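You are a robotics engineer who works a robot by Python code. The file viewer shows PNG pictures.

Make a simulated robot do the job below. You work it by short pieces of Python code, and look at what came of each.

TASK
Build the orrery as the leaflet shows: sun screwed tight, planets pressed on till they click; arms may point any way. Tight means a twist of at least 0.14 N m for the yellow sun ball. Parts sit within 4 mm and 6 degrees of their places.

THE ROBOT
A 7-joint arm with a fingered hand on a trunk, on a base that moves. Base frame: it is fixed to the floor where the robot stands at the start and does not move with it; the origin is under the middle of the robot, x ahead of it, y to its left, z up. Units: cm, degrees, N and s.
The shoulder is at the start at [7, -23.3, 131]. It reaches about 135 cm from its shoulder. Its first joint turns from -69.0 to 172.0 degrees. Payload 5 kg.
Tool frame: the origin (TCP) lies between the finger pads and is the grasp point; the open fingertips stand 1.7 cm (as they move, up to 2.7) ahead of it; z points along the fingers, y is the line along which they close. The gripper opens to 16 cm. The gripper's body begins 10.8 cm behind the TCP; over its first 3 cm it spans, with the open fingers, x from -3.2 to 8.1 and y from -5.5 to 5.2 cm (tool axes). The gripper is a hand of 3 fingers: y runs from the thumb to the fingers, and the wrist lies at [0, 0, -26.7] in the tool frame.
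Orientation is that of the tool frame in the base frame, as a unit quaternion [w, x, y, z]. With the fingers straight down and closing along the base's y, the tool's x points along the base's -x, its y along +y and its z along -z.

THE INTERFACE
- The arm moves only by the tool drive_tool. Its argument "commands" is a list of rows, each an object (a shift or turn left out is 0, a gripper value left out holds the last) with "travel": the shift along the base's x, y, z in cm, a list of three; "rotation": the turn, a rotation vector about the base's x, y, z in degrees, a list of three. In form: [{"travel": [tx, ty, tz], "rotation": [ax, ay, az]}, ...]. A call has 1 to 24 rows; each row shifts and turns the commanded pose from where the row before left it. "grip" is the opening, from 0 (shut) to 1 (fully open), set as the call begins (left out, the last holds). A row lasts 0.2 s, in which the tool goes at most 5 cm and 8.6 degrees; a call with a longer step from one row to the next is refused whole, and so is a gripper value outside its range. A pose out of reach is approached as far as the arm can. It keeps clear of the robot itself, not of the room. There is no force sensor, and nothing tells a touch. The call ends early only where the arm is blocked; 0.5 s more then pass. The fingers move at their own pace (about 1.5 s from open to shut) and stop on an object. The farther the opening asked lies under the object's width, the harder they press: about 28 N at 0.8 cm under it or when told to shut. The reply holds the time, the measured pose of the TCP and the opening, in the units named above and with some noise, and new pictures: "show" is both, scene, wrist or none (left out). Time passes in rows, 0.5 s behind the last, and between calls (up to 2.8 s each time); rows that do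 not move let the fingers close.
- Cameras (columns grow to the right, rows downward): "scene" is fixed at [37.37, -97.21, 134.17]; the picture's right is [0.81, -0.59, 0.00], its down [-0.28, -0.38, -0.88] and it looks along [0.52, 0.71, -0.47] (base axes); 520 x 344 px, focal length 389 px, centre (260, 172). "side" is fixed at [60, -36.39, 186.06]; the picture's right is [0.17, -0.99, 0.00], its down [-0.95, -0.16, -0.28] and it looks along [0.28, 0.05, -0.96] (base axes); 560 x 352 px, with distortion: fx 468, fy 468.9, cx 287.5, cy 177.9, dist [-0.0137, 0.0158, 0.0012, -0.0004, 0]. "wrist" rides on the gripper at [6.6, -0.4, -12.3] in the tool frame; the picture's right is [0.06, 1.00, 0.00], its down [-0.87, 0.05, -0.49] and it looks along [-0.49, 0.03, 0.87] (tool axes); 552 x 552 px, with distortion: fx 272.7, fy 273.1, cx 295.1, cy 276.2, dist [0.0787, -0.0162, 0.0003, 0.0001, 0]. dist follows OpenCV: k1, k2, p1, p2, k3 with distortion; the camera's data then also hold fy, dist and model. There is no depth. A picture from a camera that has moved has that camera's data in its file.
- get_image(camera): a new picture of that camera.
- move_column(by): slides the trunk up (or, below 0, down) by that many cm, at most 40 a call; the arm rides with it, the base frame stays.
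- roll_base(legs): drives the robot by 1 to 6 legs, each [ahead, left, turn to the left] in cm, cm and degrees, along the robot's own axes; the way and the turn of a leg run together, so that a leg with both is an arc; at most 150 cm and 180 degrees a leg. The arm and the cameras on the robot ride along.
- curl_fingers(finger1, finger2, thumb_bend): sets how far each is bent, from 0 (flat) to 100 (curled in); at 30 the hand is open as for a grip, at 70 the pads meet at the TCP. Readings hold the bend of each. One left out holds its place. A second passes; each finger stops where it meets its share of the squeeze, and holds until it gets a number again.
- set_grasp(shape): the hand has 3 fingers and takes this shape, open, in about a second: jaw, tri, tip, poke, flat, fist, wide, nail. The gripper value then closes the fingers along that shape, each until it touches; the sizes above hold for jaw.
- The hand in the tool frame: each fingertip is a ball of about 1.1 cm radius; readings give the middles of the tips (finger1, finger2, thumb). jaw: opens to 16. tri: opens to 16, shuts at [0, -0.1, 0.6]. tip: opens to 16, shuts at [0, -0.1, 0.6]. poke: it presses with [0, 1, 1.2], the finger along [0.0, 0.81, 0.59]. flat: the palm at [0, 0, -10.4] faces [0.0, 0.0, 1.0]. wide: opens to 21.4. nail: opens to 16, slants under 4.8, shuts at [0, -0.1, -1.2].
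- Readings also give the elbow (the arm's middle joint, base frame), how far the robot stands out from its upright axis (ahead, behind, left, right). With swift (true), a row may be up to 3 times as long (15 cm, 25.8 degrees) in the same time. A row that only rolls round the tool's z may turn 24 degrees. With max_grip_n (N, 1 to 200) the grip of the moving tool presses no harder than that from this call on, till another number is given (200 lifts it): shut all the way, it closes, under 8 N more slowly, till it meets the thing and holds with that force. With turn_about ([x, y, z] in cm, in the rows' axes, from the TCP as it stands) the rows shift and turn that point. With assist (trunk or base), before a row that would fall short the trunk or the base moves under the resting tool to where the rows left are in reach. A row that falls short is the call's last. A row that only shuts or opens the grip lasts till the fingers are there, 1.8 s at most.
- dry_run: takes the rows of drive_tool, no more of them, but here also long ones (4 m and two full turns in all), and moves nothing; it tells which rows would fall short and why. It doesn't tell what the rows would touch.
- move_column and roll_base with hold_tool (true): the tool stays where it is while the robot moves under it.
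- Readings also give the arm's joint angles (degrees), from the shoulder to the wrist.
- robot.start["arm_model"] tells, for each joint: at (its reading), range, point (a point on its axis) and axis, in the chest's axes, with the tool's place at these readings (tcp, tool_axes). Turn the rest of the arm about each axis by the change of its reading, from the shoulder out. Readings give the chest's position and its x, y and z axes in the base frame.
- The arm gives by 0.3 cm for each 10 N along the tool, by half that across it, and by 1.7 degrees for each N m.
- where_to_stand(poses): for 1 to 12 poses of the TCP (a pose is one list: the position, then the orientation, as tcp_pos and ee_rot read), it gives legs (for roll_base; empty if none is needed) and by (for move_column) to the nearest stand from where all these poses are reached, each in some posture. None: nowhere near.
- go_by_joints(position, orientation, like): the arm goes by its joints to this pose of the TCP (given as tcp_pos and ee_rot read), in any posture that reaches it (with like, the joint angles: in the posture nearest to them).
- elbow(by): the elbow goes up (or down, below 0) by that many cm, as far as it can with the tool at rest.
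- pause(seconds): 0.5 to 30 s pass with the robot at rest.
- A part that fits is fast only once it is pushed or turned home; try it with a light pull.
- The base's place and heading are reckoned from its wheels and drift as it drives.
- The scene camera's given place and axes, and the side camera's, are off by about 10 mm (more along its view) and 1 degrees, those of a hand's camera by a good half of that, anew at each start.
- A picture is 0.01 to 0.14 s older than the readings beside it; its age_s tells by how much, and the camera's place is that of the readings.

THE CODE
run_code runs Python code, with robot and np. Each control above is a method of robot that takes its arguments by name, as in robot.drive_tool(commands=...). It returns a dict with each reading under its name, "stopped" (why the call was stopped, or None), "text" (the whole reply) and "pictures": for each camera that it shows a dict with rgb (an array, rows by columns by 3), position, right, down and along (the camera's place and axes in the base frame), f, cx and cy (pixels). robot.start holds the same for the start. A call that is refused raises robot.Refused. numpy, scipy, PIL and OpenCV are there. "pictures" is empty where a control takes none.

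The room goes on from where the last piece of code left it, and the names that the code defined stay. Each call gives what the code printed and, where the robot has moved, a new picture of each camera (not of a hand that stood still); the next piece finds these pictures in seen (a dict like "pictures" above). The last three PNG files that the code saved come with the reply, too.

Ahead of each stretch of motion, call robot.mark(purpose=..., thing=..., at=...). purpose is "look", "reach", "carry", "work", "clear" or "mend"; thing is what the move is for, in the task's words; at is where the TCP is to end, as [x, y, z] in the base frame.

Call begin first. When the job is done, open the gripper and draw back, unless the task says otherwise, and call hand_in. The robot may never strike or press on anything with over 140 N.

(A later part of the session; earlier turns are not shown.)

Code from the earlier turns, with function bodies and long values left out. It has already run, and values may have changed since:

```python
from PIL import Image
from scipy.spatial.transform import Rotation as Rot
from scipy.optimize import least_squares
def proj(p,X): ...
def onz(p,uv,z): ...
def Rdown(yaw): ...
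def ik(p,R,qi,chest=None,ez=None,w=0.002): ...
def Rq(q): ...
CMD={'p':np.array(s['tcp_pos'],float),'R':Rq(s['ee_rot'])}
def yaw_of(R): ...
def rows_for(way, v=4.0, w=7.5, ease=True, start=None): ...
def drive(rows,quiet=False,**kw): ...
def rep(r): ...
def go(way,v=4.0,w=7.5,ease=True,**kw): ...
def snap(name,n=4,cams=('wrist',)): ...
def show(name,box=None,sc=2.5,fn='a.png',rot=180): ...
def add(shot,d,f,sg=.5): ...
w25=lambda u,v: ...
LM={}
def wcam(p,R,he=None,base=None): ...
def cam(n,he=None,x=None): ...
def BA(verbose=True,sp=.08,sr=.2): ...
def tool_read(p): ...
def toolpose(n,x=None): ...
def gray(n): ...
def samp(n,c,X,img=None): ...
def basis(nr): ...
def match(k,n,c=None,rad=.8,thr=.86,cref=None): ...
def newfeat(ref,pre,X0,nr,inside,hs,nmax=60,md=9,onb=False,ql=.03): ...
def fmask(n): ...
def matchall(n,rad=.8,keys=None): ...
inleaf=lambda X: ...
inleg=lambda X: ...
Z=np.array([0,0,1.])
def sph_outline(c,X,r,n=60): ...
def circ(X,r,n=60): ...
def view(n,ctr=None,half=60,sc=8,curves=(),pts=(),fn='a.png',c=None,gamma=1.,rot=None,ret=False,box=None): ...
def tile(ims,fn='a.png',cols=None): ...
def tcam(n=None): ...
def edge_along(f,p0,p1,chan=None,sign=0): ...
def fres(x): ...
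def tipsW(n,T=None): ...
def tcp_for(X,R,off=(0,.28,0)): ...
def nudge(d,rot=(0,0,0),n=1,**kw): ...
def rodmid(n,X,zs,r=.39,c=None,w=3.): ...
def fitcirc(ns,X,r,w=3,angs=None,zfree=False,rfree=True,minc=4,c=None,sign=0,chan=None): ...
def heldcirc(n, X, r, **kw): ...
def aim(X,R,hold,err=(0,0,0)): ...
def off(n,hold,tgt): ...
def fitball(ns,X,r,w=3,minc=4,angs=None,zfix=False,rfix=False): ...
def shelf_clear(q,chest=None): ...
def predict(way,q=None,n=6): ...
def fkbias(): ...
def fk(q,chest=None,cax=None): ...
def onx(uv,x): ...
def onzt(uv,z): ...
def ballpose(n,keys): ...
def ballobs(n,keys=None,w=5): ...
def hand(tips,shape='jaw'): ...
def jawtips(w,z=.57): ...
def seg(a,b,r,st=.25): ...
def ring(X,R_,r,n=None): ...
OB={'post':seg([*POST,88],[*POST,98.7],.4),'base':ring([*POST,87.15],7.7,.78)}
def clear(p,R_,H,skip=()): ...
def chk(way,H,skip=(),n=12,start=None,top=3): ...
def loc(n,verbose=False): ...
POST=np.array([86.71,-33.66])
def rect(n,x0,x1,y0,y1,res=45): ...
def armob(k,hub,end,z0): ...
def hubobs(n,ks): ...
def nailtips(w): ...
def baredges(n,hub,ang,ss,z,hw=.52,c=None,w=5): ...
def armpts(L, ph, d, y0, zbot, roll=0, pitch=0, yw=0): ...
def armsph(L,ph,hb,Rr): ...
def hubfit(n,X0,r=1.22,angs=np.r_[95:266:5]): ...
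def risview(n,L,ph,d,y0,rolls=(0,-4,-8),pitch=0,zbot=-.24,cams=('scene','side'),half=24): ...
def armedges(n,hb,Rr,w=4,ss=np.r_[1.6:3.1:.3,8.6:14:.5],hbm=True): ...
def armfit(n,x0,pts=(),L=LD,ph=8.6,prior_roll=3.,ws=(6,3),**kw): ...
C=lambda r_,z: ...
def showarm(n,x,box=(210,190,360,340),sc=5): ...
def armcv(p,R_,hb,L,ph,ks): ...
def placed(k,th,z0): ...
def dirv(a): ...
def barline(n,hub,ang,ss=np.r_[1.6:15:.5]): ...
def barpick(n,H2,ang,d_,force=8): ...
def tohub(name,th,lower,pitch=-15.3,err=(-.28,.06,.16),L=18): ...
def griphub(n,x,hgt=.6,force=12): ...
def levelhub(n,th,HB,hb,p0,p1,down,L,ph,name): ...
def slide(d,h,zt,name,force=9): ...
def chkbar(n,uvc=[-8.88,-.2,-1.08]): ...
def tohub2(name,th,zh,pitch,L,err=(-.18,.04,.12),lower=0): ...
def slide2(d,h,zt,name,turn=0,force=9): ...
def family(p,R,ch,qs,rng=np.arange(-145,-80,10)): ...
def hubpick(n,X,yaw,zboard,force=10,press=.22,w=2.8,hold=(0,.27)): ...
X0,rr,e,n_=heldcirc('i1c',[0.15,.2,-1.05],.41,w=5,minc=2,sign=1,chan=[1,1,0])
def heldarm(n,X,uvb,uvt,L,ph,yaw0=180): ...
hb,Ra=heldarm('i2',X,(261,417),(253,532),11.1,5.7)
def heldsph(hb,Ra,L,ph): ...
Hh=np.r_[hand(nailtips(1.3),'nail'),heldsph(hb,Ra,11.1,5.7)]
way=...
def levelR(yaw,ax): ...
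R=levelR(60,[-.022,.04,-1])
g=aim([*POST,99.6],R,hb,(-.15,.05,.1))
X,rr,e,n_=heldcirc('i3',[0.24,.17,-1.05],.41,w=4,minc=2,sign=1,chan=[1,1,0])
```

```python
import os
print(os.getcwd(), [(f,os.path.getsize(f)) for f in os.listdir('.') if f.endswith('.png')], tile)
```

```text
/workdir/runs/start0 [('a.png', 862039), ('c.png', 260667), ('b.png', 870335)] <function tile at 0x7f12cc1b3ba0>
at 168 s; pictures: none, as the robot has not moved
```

View /workdir/runs/start0/b.png

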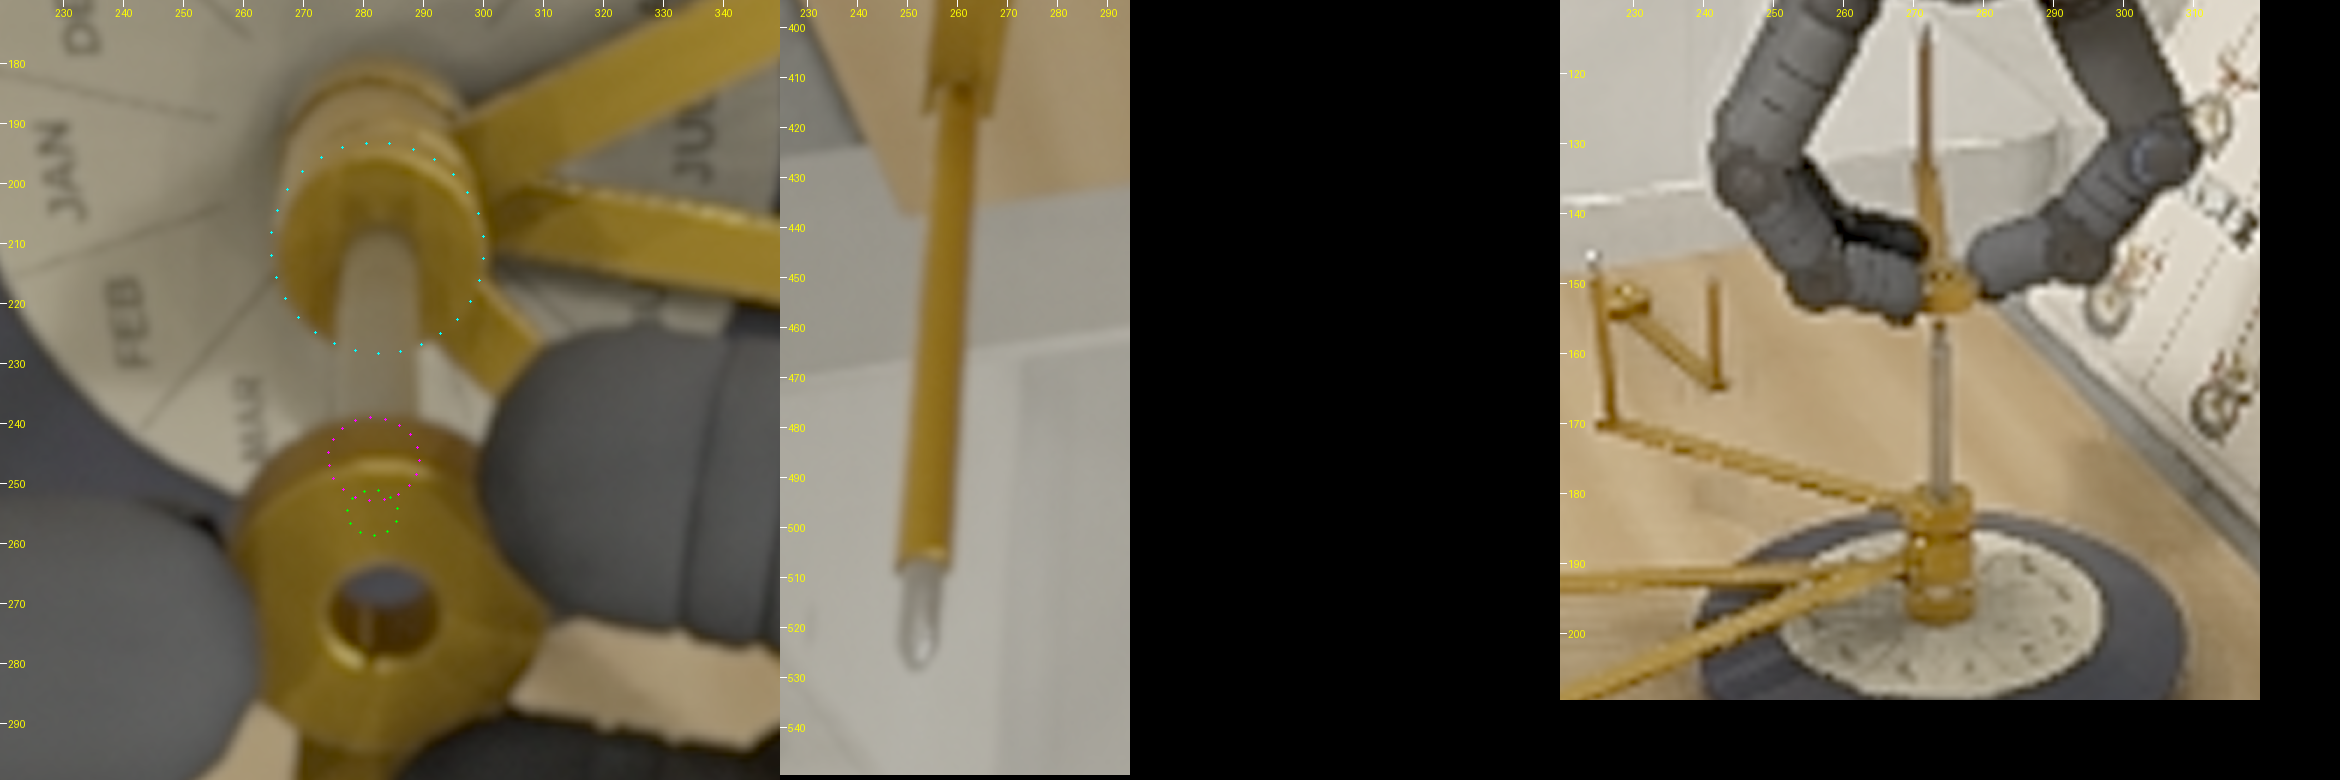

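```python
def tile(ims,fn='a.png',cols=None):
    cols=cols or len(ims); rows=[ims[i:i+cols] for i in range(0,len(ims),cols)]
    W_=max(sum(m.width for m in r_) for r_ in rows); H_=sum(max(m.height for m in r_) for r_ in rows); T=Image.new('RGB',(W_,H_)); y=0
    for r_ in rows:
        x=0
        for m in r_: T.paste(m,(x,y)); x+=m.width
        y+=max(m.height for m in r_)
    k=min(1,1900/max(T.size))
    (T.resize((int(W_*k),int(H_*k)),Image.LANCZOS) if k<1 else T).save(fn)
hb,Ra=heldarm('i3',X,(260.5,413.5),(252.3,526),11.1,5.7); print(hb)
e,o=rodmid('i3',POST,np.arange(93.2,96.6,.3)); print(e,o.round(3))
print(fitcirc(['i3'],[*POST,92.4],1.21,w=3,minc=1.5,angs=np.r_[130:350:5]))
print(fitcirc(['i3'],[*POST,92.4],1.21,w=3,minc=1.5,angs=np.r_[130:350:5],zfree=True,rfree=False))
p,R_=toolpose('i3'); print('axis in world',R_.apply(Ra.apply([0,0,-1])))
d,h=off('i3',hb,POST)
```

```text
i3 roll,pitch,yaw [ -3.05  -2.21 185.74] res [ 0.1 -1.8  0.   1.1] axis(up) in tool [-0.044  0.049 -0.998]
[ 0.282  0.13  -0.202]
[ 0.874 -0.486  0.   ] [[-0.023  0.4  ]
 [-0.022  0.406]
 [-0.022  0.405]
 [-0.016  0.409]
 [-0.011  0.417]
 [-0.012  0.417]
 [-0.011  0.404]
 [-0.036  0.405]
 [-0.021  0.394]
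 [-0.077  0.337]
 [-0.077  0.335]
 [-0.025  0.389]]
(array([ 86.732, -33.5  ,  92.4  ]), np.float64(1.215635402634144), np.float64(0.0244528203234754), 44)
(array([ 86.714, -33.534,  92.528]), np.float64(1.21), np.float64(0.024582986479321223), 44)
axis in world [-0.002  0.021  1.   ]
held point [ 86.641 -33.589  99.666] to go [ 0.069 -0.071] tilt [ 1.07 -2.33]
at 168 s; pictures: none, as the robot has not moved
```

```python
robot.mark(purpose='work',thing='Jupiter arm',at=[87.1,-33.5,91.8])
r=drive([{'travel':[.04,-.01,-.6]},{'travel':[0,0,-.5]},{'travel':[0,0,-.35]}])
snap('i4',4,('wrist','scene')); loc('i4')
X,rr,e,n_=heldcirc('i4',X,.41,w=3,minc=2,sign=1,chan=[1,1,0]); print(X,rr,e,n_)
d,h=off('i4',hb,POST)
tile([view('i4',box=(245,235,325,305),sc=11,curves=[circ([*POST,99],.17,12),circ([*POST,98],.385,20)],gamma=.6,ret=True),view('i4_scene',box=(240,130,310,200),sc=11,gamma=.6,ret=True)])
```

```text
t 169.6 cmd [ 87.13 -33.55  97.85] tcp [86.93, -33.45, 97.94] err [-0.2   0.1   0.09] rot err [ 0.21 -0.08  0.25] yaw 60.2 grip 1.07 nail
   q [114.3, 36.5, -128.5, 86.0, -66.8, 22.9, -12.8] tips [[1.56, 1.62, -1.22], [-1.44, 1.24, -1.25], [-0.03, -1.86, -1.25]] bend [72.0, 74.0, 58.0] chest [0.66, -0.58, 130.31]
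i4 feats 17 0 tool [ 86.92 -33.43  97.99] -cmd [-0.21  0.12  0.14] rot-cmd [ 0.08 -0.28  0.14]
[ 0.294  0.135 -1.05 ] 0.3857190757657735 0.006199592611175447 56
held point [ 86.673 -33.617  98.19 ] to go [ 0.037 -0.043] tilt [ 1.08 -2.31]
at 170 s; pictures: scene, wrist, side, a.png
```

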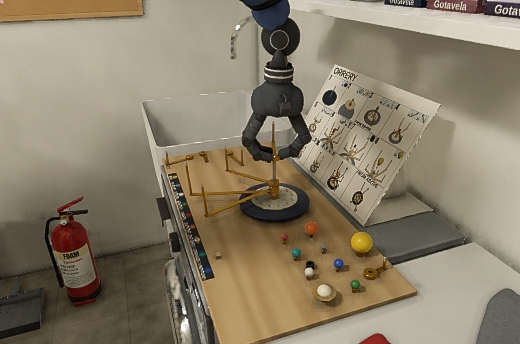

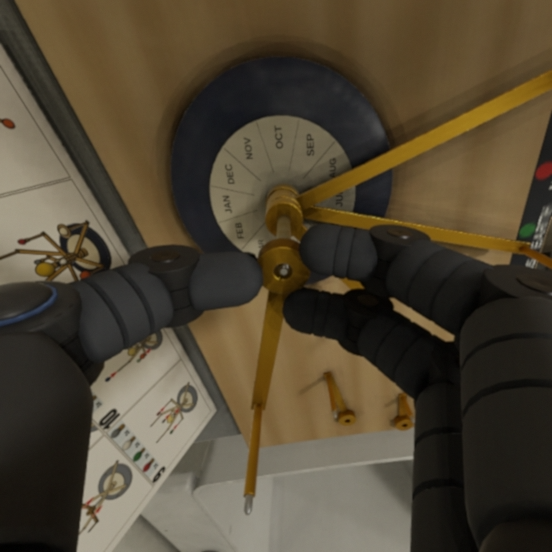

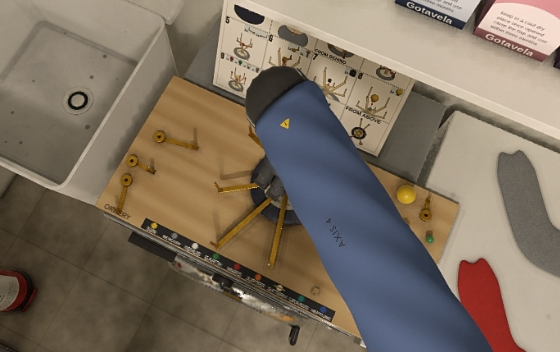

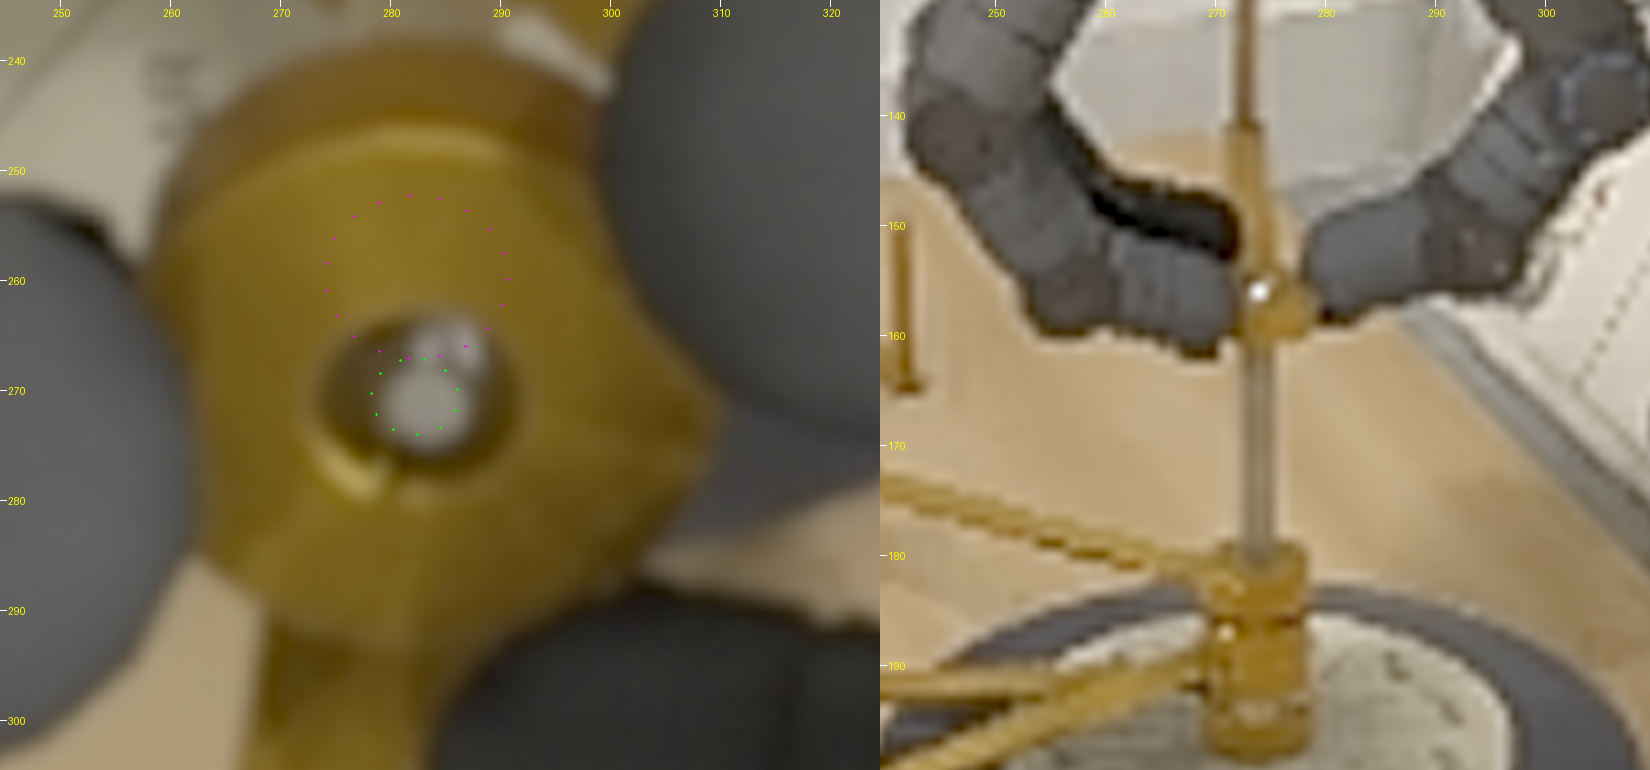

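```python
view('i4',box=(225,385,295,540),sc=5,gamma=.6)
hb,Ra=heldarm('i4',X,(258,403),(248.5,511),11.1,5.7); print(hb)
p,R_=toolpose('i4'); print('axis in world',R_.apply(Ra.apply([0,0,-1])))
tp=onz(cam('i4'),np.array([[283.2,271.5]]),98.97)[0]; print('tip',tp,'hub top',p+R_.apply(X),'hub bottom',p+R_.apply(hb))
```

```text
i4 roll,pitch,yaw [ -3.03  -5.26 186.82] res [ 0.1 -1.2 -0.   0.8] axis(up) in tool [-0.097  0.042 -0.994]
[ 0.376  0.1   -0.205]
axis in world [0.031 0.065 0.997]
tip [ 86.702 -33.584  98.97 ] hub top [ 86.678 -33.659  99.037] hub bottom [ 86.651 -33.714  98.189]
at 170 s; pictures: a.png
```

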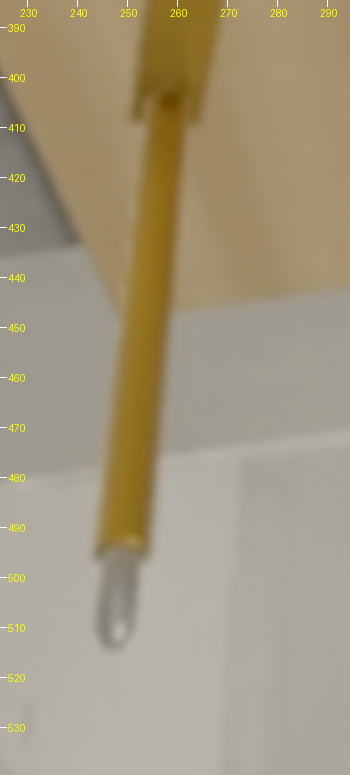

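```python
def relevel(n,hb,ax,tgt,dz,k=1.):
    p,R_=toolpose(n); a=R_.apply(ax); v=np.cross(a,Z)*k; dR=Rot.from_rotvec(v); h=p+R_.apply(hb)
    T=np.array([tgt[0],tgt[1],h[2]+dz]); Rn=dR*R_; pn=T-Rn.apply(hb)
    return CMD['p']+(pn-p), dR*CMD['R']
w1=relevel('i4',hb,Ra.apply([0,0,-1]),(86.70,-33.61),-.05)
r=drive(rows_for([w1],w=2.5,ease=False)+[{'travel':[0,0,-z]} for z in (.25,.35,.5)])
snap('i5',4,('wrist','scene')); loc('i5')
d,h=off('i5',hb,POST)
tile([view('i5',box=(245,235,325,315),sc=9,c=tcam(),curves=[circ(X,.41,20),circ(X,1.21,40)],gamma=.6,ret=True),view('i5',box=(225,385,295,540),sc=5,gamma=.6,ret=True),view('i5_scene',box=(240,130,310,200),sc=10,gamma=.6,ret=True)])
```

```text
t 171.0 cmd [ 87.19 -33.44  96.73] tcp [86.88, -33.38, 96.8] err [-0.31  0.06  0.07] rot err [ 0.19 -0.13  0.13] yaw 60.1 grip 1.0 nail
   q [111.6, 39.9, -124.2, 86.8, -65.9, 21.1, -13.8] tips [[1.47, 1.72, -1.26], [-1.57, 1.05, -1.32], [-0.03, -1.86, -1.25]] bend [72.0, 75.0, 58.0] chest [0.57, -0.69, 130.26]
i5 feats 14 0 tool [ 86.97 -33.39  96.93] -cmd [-0.22  0.04  0.21] rot-cmd [ 0.21 -0.12  0.14]
held point [ 86.694 -33.691  97.105] to go [0.016 0.031] tilt [-0.53 -6.15]
at 171 s; pictures: scene, wrist, side, a.png
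```

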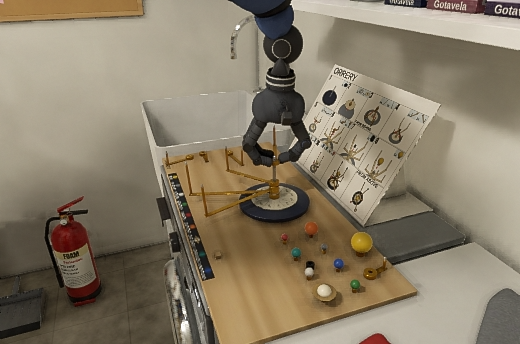

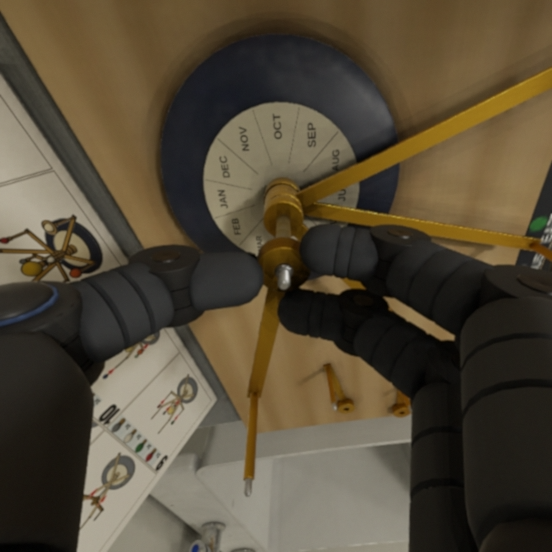

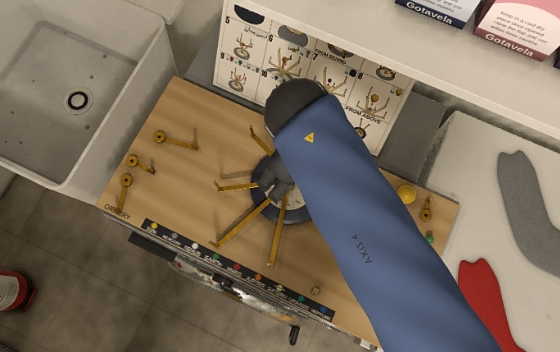

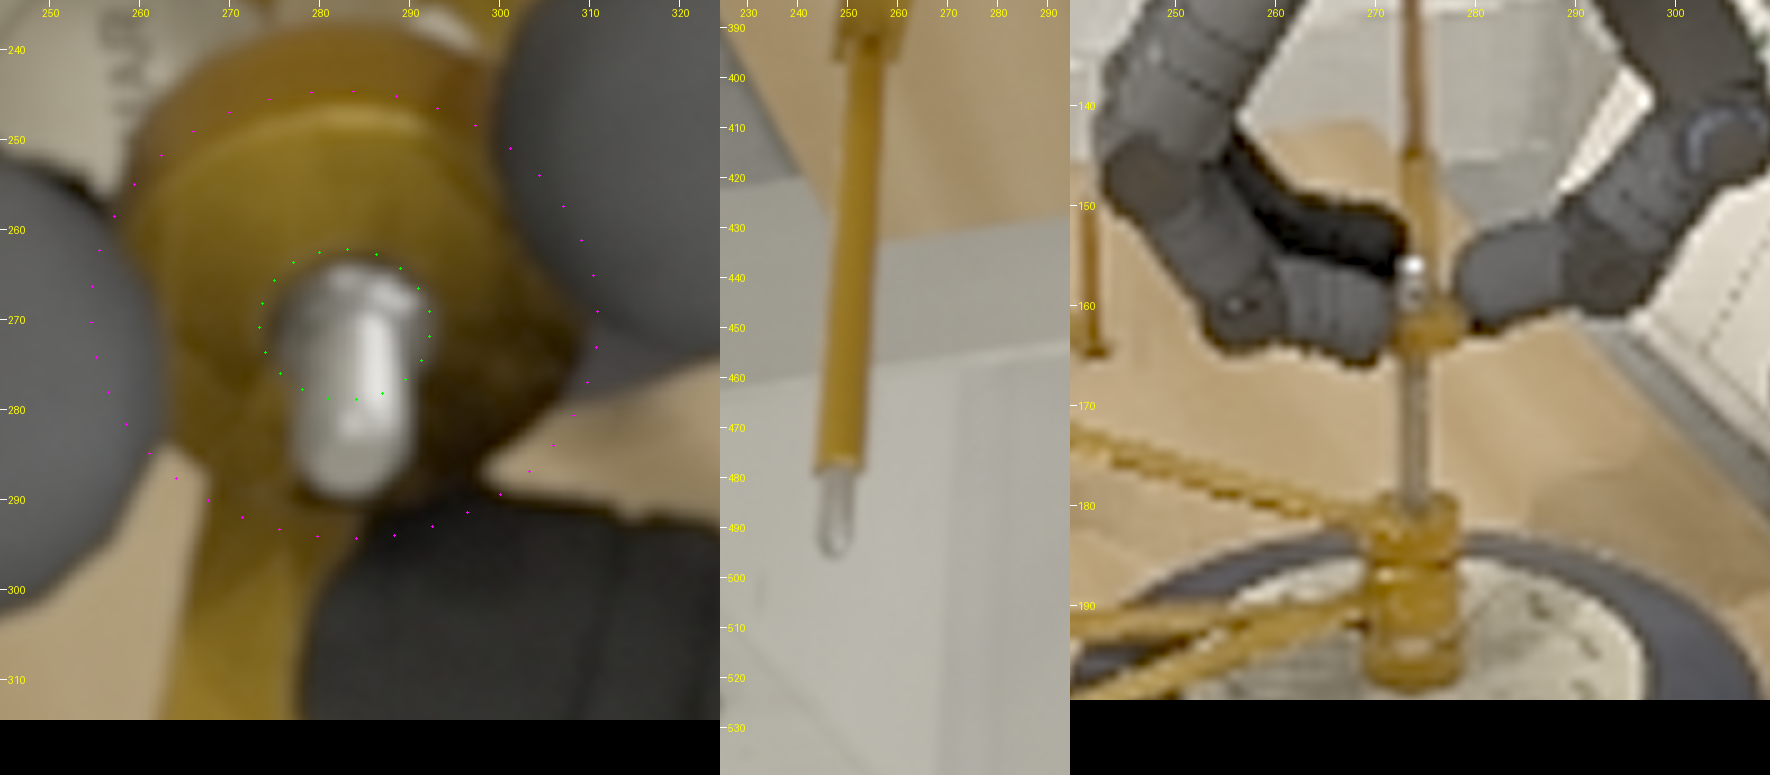

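```python
d,h=slide2(d,h,91.75,'i6',turn=0,force=10)
tile([view('i6',box=(210,190,360,340),sc=5,gamma=.6,ret=True),view('i6_scene',box=(230,140,320,215),sc=10,gamma=.6,curves=[circ([*POST,z],1.21,24) for z in (89.5,92.94)],ret=True)])
```

```text
t 173.0 cmd [ 87.2  -33.41  91.37] tcp [87.15, -33.37, 91.67] err [-0.05  0.04  0.3 ] rot err [ 0.14 -0.04  0.29] yaw 60.2 grip 0.85 nail
   q [107.7, 39.8, -124.1, 85.9, -63.4, 18.5, -14.0] tips [[1.44, 1.4, -1.38], [-1.47, 0.86, -1.39], [-0.01, -1.7, -1.54]] bend [73.0, 76.0, 58.0] chest [0.56, -0.65, 130.28]
i6 feats 3 0 tool [ 87.08 -33.38  91.91] -cmd [-0.12  0.02  0.54] rot-cmd [ 0.21 -0.26  0.27]
held point [ 86.81  -33.681  92.085] to go [-0.1    0.021] tilt [-0.66 -6.15]
at 173 s; pictures: scene, wrist, side, a.png
```

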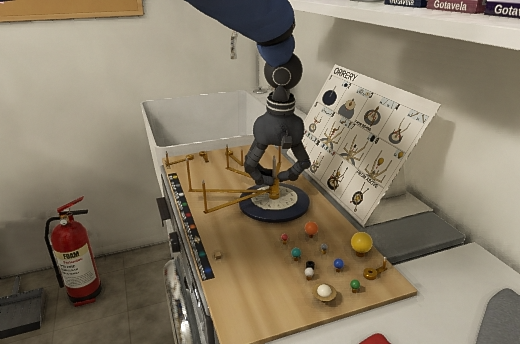

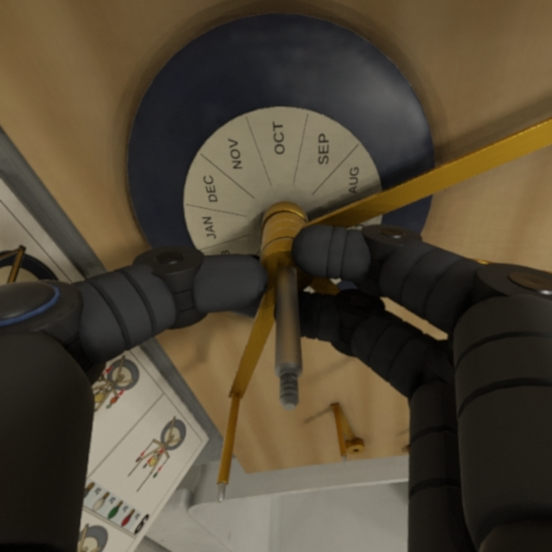

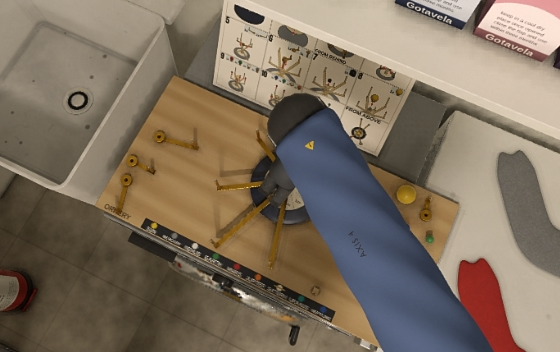

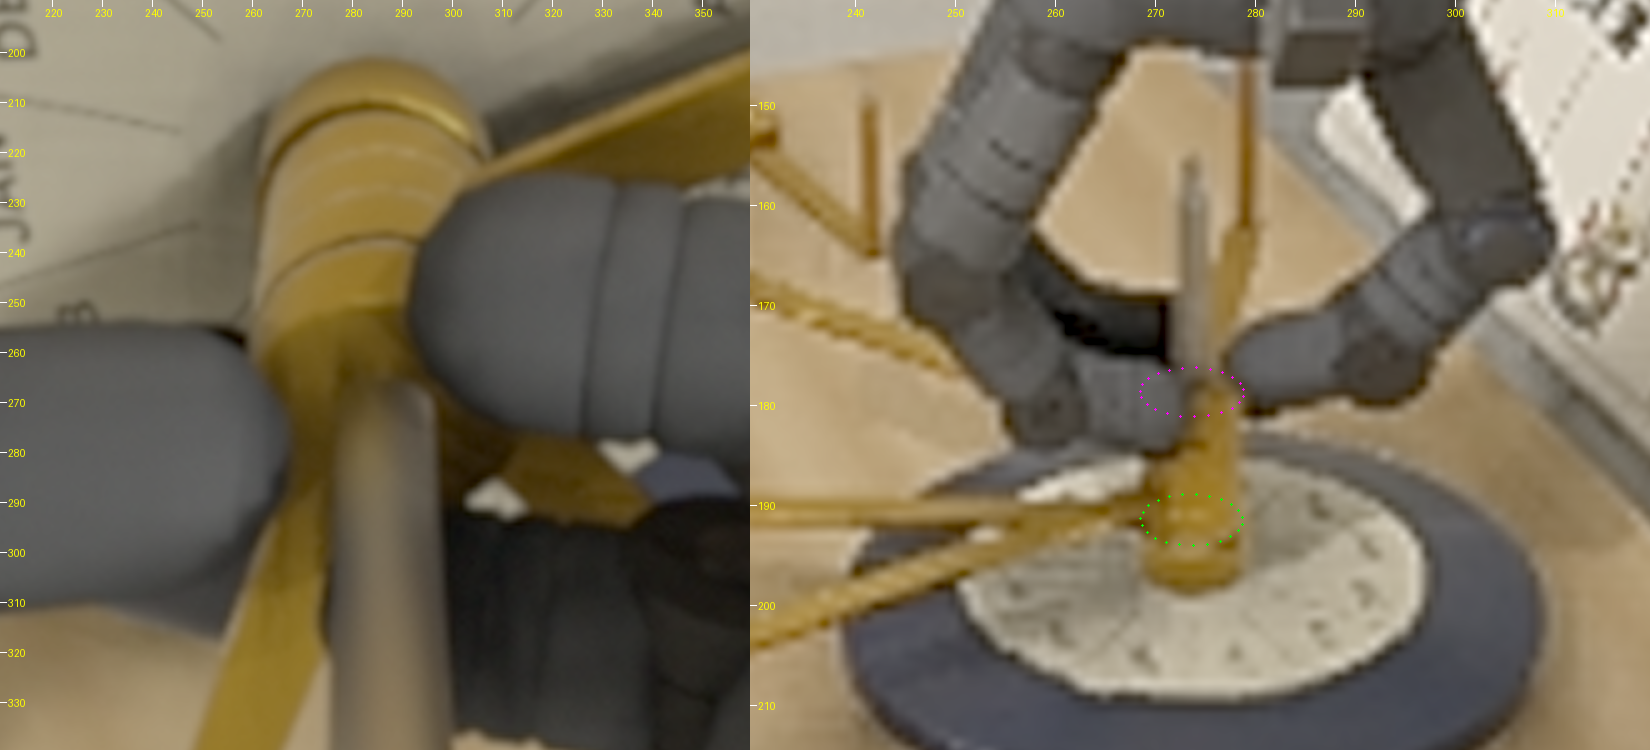

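```python
P_=onz(cam('i6'),np.array([[235,392]]),91.6)[0]; thC=np.degrees(np.arctan2(*(P_[:2]-POST)[::-1])); print(P_,thC)
placed('C',thC,92.08); placed('F',106.5,91.22)
HE=LM['hE']; R=Rdown(79)
g=aim([HE[0],HE[1],86.14],R,[0,.27,0],(-.15,.05,.15)); print(g)
way=[([86.9,-33.6,100.5],Rdown(62)),([88.5,-26,101],Rdown(66)),([91,-14,99.5],Rdown(73)),([92.6,-5,93],Rdown(78)),([g[0],g[1],88.6],R)]
H=hand(nailtips(3.7),'nail')
chk(way,H,skip=('armA','armD','armF','armC')); predict(way)
print(sorted([(round(v,2),k) for k,v in clear(g,R,hand(nailtips(2.8),'nail')).items()])[:4])
```

```text
[ 94.786 -25.551  91.6  ] 45.11671152679518
[93.521 -3.085 85.99 ]
 -> [ 86.9 -33.6 100.5] [('post', 1.27), ('base', 5.19), ('risF', 7.67)]
 -> [ 88.5 -26.  101. ] [('post', 2.76), ('risC', 4.34), ('risF', 5.07)]
 -> [ 91.  -14.   99.5] [('risC', 3.64), ('risF', 3.7), ('post', 7.65)]
 -> [92.6 -5.  93. ] [('risG', 5.02), ('risE', 5.12), ('armE', 6.2)]
 -> [93.5 -3.1 88.6] [('risG', 1.86), ('armE', 2.09), ('armG', 3.18)]
[ 86.9 -33.6 100.5] 62 q [ 114.   37. -125.   87.  -71.   20.  -15.] err 0.0 shelf 6.4
[ 88.5 -26.  101. ] 66 q [ 113.   31. -123.   85.  -71.   22.  -14.] err 0.0 shelf 6.5
[ 91.  -14.   99.5] 73 q [ 110.   21. -122.   79.  -70.   23.  -16.] err 0.0 shelf 7.1
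[92.6 -5.  93. ] 78 q [ 105.   12. -122.   72.  -67.   22.  -17.] err 0.0 shelf 8.3
[93.5 -3.1 88.6] 79 q [ 102.    9. -123.   68.  -65.   22.  -18.] err 0.0 shelf 11.1
[(np.float64(0.14), 'armE'), (np.float64(0.61), 'risG'), (np.float64(1.47), 'armG'), (np.float64(4.6), 'armH')]
at 173 s; pictures: none, as the robot has not moved
```

```python
robot.mark(purpose='clear',thing='Jupiter arm',at=[86.9,-33.6,100.5])
r=drive([{'travel':[0,0,.3]},{'travel':[0,0,0]},{'travel':[0,0,0]}],grip=3.7/16,quiet=True)
robot.mark(purpose='reach',thing='Mars arm',at=[float(g[0]),float(g[1]),86.0])
r=go(way,v=3.4,w=7)
snap('j1',4,('wrist','scene','side')); loc('j1')
def hubmeas(n,X0,ang,L):
    X,rr,e,n_=fitcirc([n],[*X0[:2],87.16],.41,w=5,minc=2,sign=1,chan=[1,1,0]); print(X,rr,e,n_)
    Xf=fitcirc([n],X,1.21,w=3,minc=2,zfree=True,rfree=False); print(Xf)
    b=barline(n,X,ang,ss=np.r_[1.6:L-.8:.3]); print(b)
    p,R_=toolpose(n); print('hub in tool',R_.inv().apply(X-p))
    view(n,ctr=X,half=60,sc=7,curves=[circ(X,.41,20),circ(X,1.21,40)],gamma=.6)
    return X,b[1]
XE,aE=hubmeas('j1',HE,-96.3,8.7)
```

```text
t 177.8 cmd [93.52 -3.09 88.6 ] tcp [93.45, -2.99, 88.74] err [-0.07  0.1   0.14] rot err [ 0.23 -0.1  -0.2 ] yaw 78.8 grip 3.71 nail
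   q [101.9, 9.9, -122.3, 69.2, -65.1, 21.0, -18.1] tips [[1.55, 2.85, -1.16], [-1.51, 2.76, -1.16], [-0.03, -3.11, -1.23]] bend [65.0, 66.0, 51.0] chest [0.73, -0.31, 130.26]
j1 feats 0 0 tool [93.47 -2.94 88.88] -cmd [-0.06  0.15  0.28] rot-cmd [ 0.05 -0.17 -0.25]
[93.085 -2.866 87.16 ] 0.39507120167299964 0.0037478593120699732 60
(array([93.072, -2.932, 87.257]), np.float64(1.21), np.float64(0.0051202008488303585), 60)
(array([93.078, -2.866, 87.16 ]), np.float64(-96.48210551671156), 19, np.float64(0.9706761679358182))
hub in tool [0.009 0.392 1.718]
at 178 s; pictures: scene, wrist, side, a.png
```

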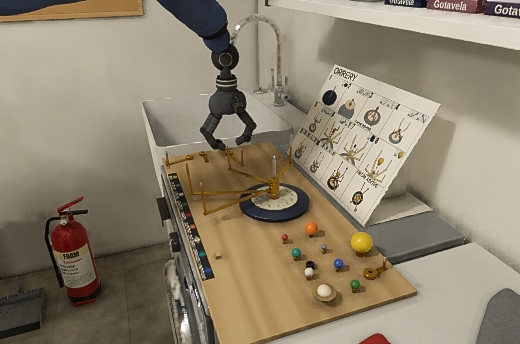

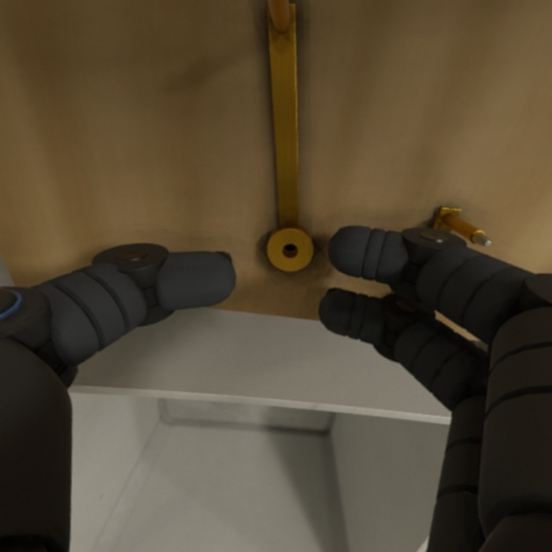

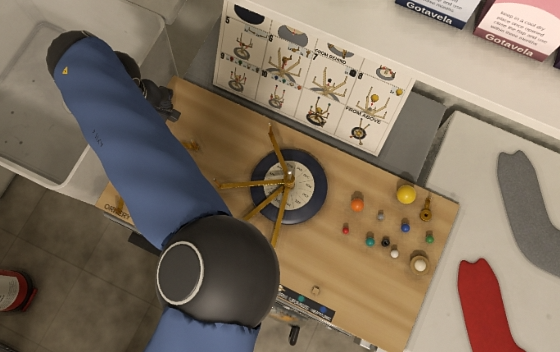

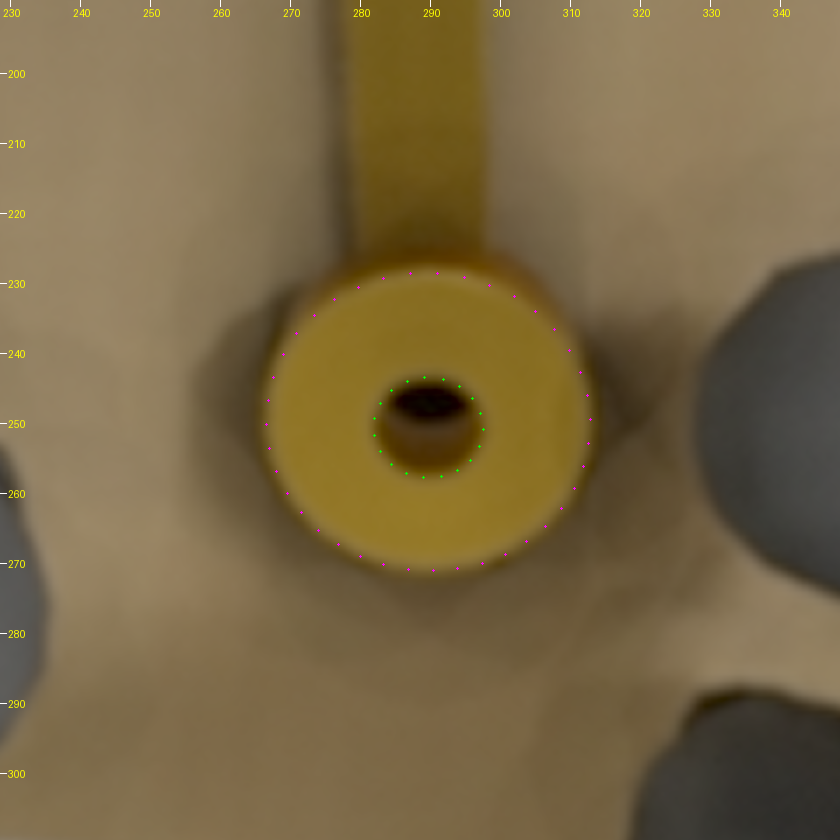

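```python
hubpick('j1',[93.08,-2.89],79,86.36,force=10,hold=(0,.25))
robot.mark(purpose='carry',thing='Mars arm',at=[86.7,-33.7,99.7])
r=drive([{'travel':[0,0,z]} for z in (.4,.7,1.1,1.3,1.0)])
snap('j2',4,('wrist','scene'))
X,rr,e,n_=heldcirc('j2',[0.05,.2,-1.05],.41,w=5,minc=2,sign=1,chan=[1,1,0]); print(X,rr,e,n_)
X0,rr,e,n_=heldcirc('j1c',[0.05,.2,-1.05],.41,w=5,minc=2,sign=1,chan=[1,1,0]); print(X0,rr,e,n_)
tile([view(n,box=(220,0,350,320),sc=3,gamma=.6,ret=True) for n in('j1d','j1c','j2')]+[view('j2_scene',box=(190,110,270,180),sc=8,gamma=.6,ret=True)])
```

```text
t 179.2 cmd [93.38 -3.09 85.65] tcp [93.24, -2.85, 85.87] err [-0.14  0.24  0.22] rot err [ 0.22 -0.27 -0.2 ] yaw 78.8 grip 2.87 nail
   q [99.9, 9.7, -122.5, 68.6, -64.0, 19.6, -18.1] tips [[1.48, 2.45, -1.19], [-1.59, 2.26, -1.32], [0.06, -2.47, -1.34]] bend [69.0, 69.0, 54.0] chest [0.62, -0.28, 130.2]
t 180.7 cmd [93.38 -3.09 85.65] tcp [93.04, -2.87, 85.92] err [-0.34  0.22  0.27] rot err [ 0.23 -0.1  -0.2 ] yaw 78.8 grip 1.58 nail
   q [99.9, 9.8, -122.5, 68.7, -64.1, 19.6, -18.0] tips [[1.52, 1.87, -1.3], [-1.55, 1.72, -1.21], [0.02, -1.77, -1.57]] bend [72.0, 72.0, 57.0] chest [0.63, -0.27, 130.2]
[93.227 -3.095 86.062] [93.311 -2.886 85.953]
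t 182.3 cmd [93.38 -3.09 90.15] tcp [93.15, -3.08, 90.23] err [-0.23  0.01  0.08] rot err [ 0.22 -0.27 -0.2 ] yaw 78.8 grip 1.26 nail
   q [102.6, 10.5, -121.3, 70.0, -66.2, 20.8, -18.1] tips [[1.45, 1.66, -1.19], [-1.54, 1.59, -1.19], [0.06, -1.83, -1.41]] bend [72.0, 72.0, 58.0] chest [0.76, -0.27, 130.23]
[ 0.011  0.327 -1.05 ] 0.3982897922154927 0.003780943210305865 60
[-0.095  0.323 -1.05 ] 0.40127942538068756 0.005601698937389293 60
at 182 s; pictures: scene, wrist, side, a.png
```

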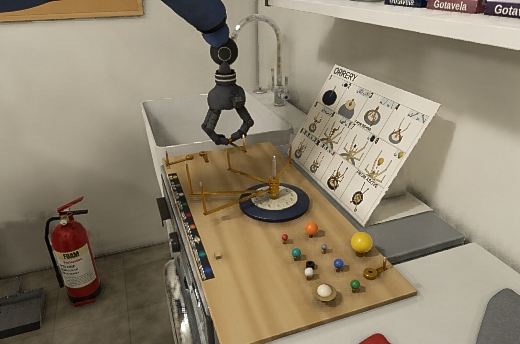

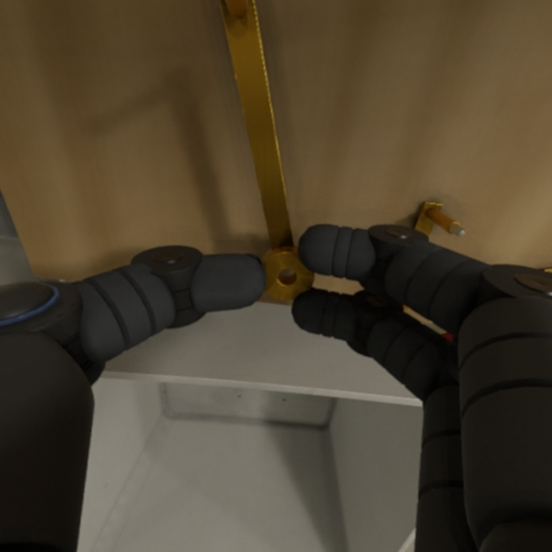

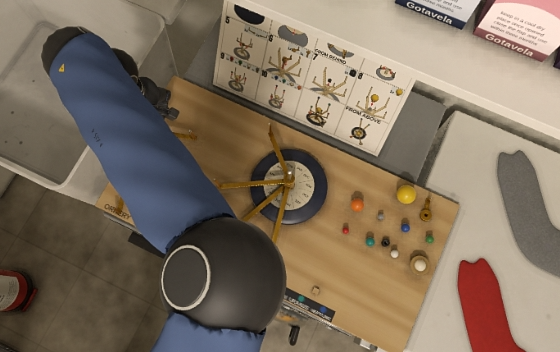

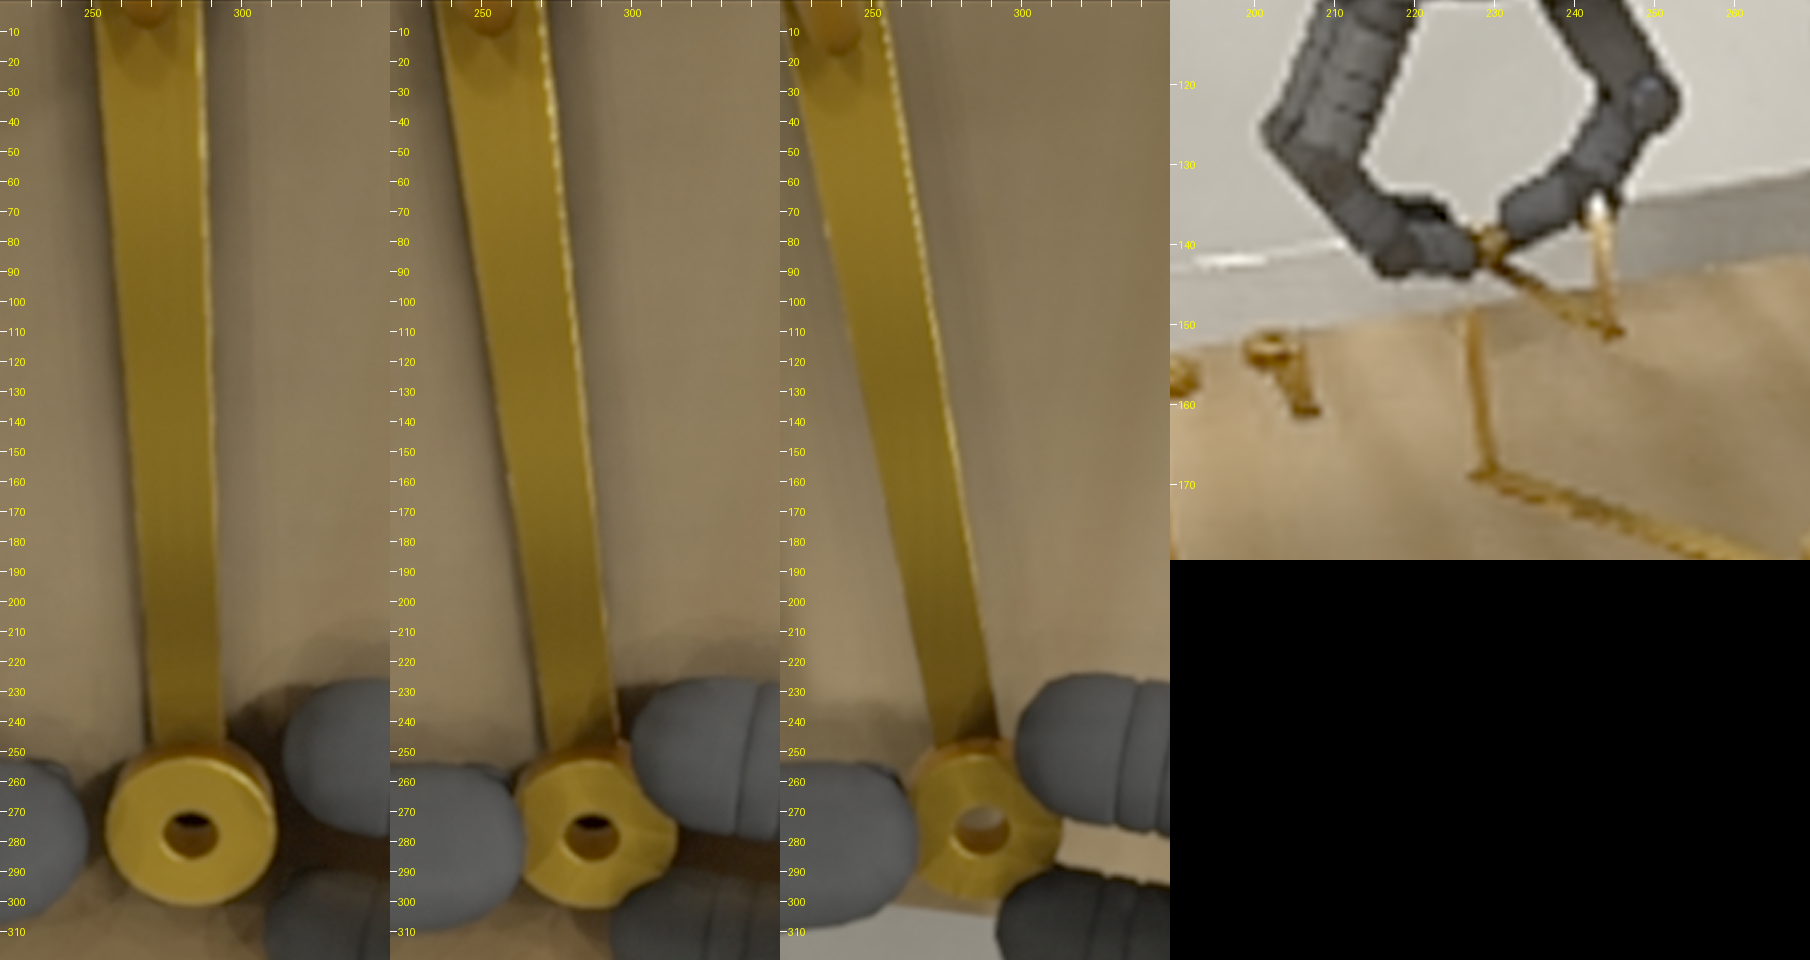

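```python
x0=[X[0],X[1],-.2,0,0,-13]
x,e,m=armfit('j2',x0,L=8.7,ss=np.r_[1.6:7.8:.3],hbm=False); print(x,e,m)
xb,e,m=armfit('j1c',[X0[0],X0[1],-.2,0,0,-9],L=8.7,ss=np.r_[1.6:7.8:.3],hbm=False); print(xb,e,m)
p,R_=toolpose('j2')
def rcv(x,L,ph):
    Rr=Rot.from_euler('xyz',x[3:],degrees=True); return x[:3]+Rr.apply(np.r_[np.c_[np.linspace(1.5,L,14),np.zeros(14),np.full(14,-.1)],np.c_[np.full(10,L),np.zeros(10),-np.linspace(.2,ph,10)]])
tile([showarm('j2',x,box=(200,0,350,320),sc=3),view('j2_scene',box=(220,125,260,160),sc=24,curves=[p+R_.apply(rcv(x,8.7,5.1))],gamma=.6,ret=True)])
```

```text
[ -0.049   0.306  -0.117  -5.257   0.933 -11.524] 1.046974761106793 87
[-0.058  0.32  -0.289  1.194 -0.114 -8.71 ] 0.7962180277258313 87
at 182 s; pictures: a.png
```

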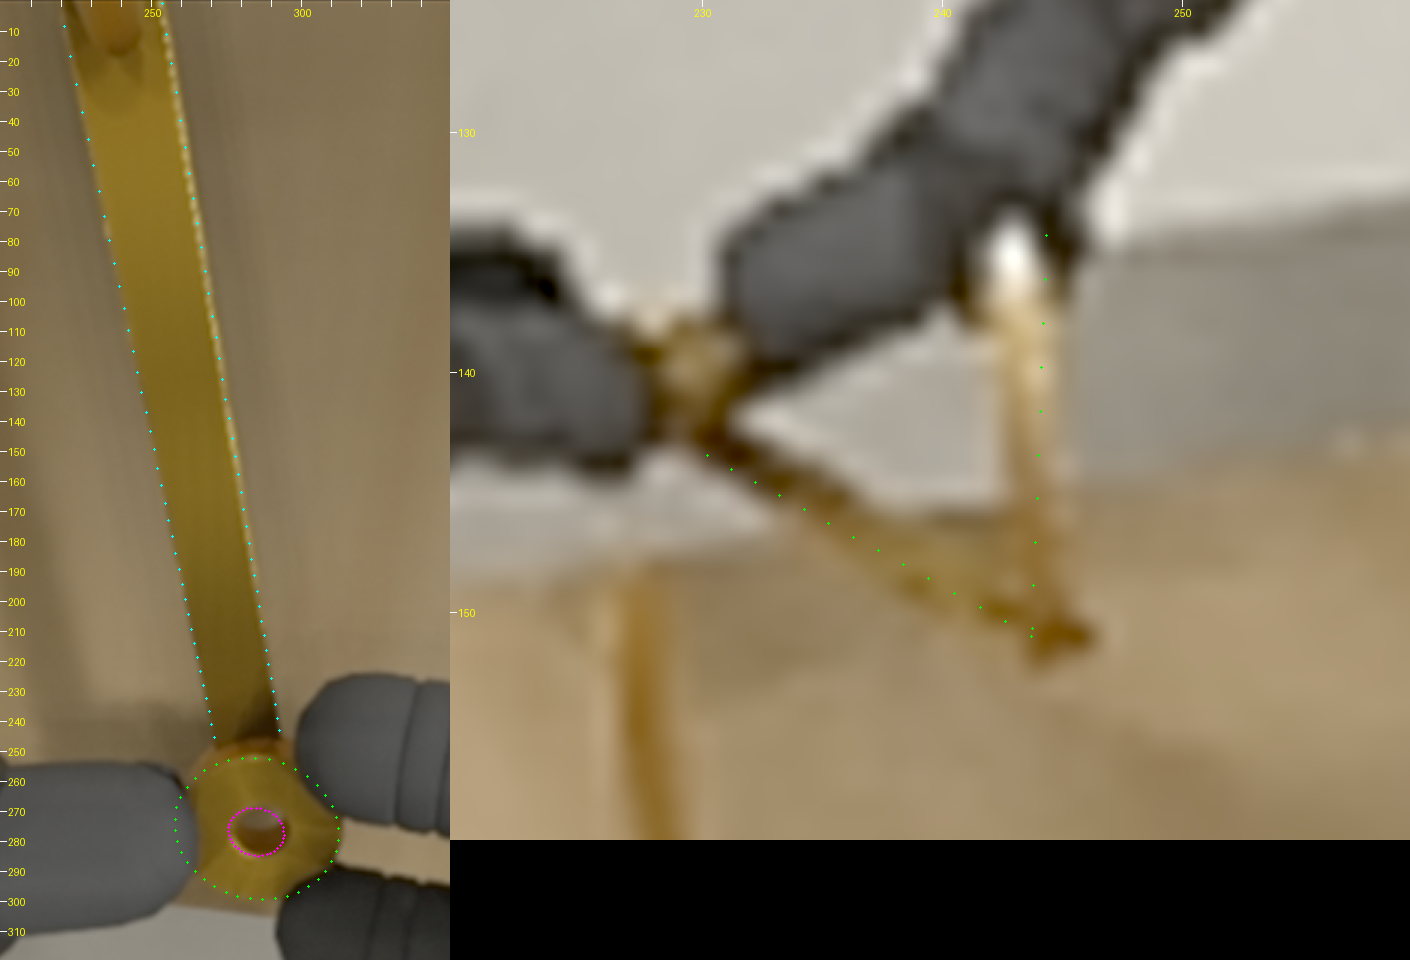

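```python
OB.pop('armE',None); OB.pop('risE',None)
hb=np.array([-.05,.3,-.12]); Ra=Rot.from_euler('xyz',[0,0,-11.5],degrees=True)
Hh=np.r_[hand(nailtips(1.3),'nail'),heldsph(hb,Ra,8.7,5.1)]
R=levelR(18.5,[0,.025,-1]); g=aim([*POST,99.55],R,hb,(-.2,.08,.12))
way=[([92.6,-6,96],Rdown(74)),([91,-13,100.3],Rdown(62)),([88.5,-25,100.5],Rdown(38)),([87.2,-31.5,100.2],Rdown(23)),(g,R)]
chk(way,Hh)
robot.mark(purpose='carry',thing='Mars arm',at=[float(v) for v in g])
r=go(way,v=3.4,w=8)
snap('j3',4,('wrist','scene')); loc('j3')
X,rr,e,n_=heldcirc('j3',X,.41,w=4,minc=2,sign=1,chan=[1,1,0]); print(X,rr,e,n_)
d,h=off('j3',hb,POST); p,R_=toolpose('j3')
tile([view('j3',box=(220,170,350,310),sc=6,curves=[circ([*POST,99],.2,12),circ([*POST,98],.385,20),circ([*POST,92.94],1.21,30)],gamma=.6,ret=True),view('j3_scene',box=(230,120,310,200),sc=10,curves=[p+R_.apply(rcv(np.r_[hb,-1.4,0,-11.5],8.7,5.1))],gamma=.6,ret=True)])
```

```text
-> [92.6 -6.  96. ] [('risG', 3.87), ('armG', 5.46), ('armH', 7.94)]
 -> [ 91.  -13.  100.3] [('risF', 5.77), ('risC', 7.57), ('risG', 8.58)]
 -> [ 88.5 -25.  100.5] [('post', 4.13), ('risC', 4.2), ('risF', 4.3)]
 -> [ 87.2 -31.5 100.2] [('post', 1.44), ('risF', 5.11), ('risC', 5.12)]
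 -> [ 87.  -34.   99.3] [('post', -0.43), ('armC', 5.75), ('armF', 6.6)]
t 185.2 cmd [ 86.96 -34.04  99.3 ] tcp [86.76, -33.89, 99.23] err [-0.2   0.15 -0.07] rot err [-0.15 -0.03  0.03] yaw 18.5 grip 1.25 nail
   q [110.7, 38.9, -120.1, 85.9, -73.8, 17.8, 26.8] tips [[1.46, 1.54, -1.17], [-1.54, 1.59, -1.19], [0.1, -1.76, -1.26]] bend [72.0, 72.0, 58.0] chest [0.68, -0.56, 130.98]
j3 feats 47 1 tool [ 86.77 -33.89  99.42] -cmd [-0.19  0.15  0.12] rot-cmd [-0.18 -0.15  0.02]
[ 0.118  0.264 -1.05 ] 0.3958982713959774 0.004679613545965855 60
held point [ 86.721 -33.594  99.55 ] to go [-0.011 -0.066] tilt [ 0.31 -1.17]
at 185 s; pictures: scene, wrist, side, a.png
```

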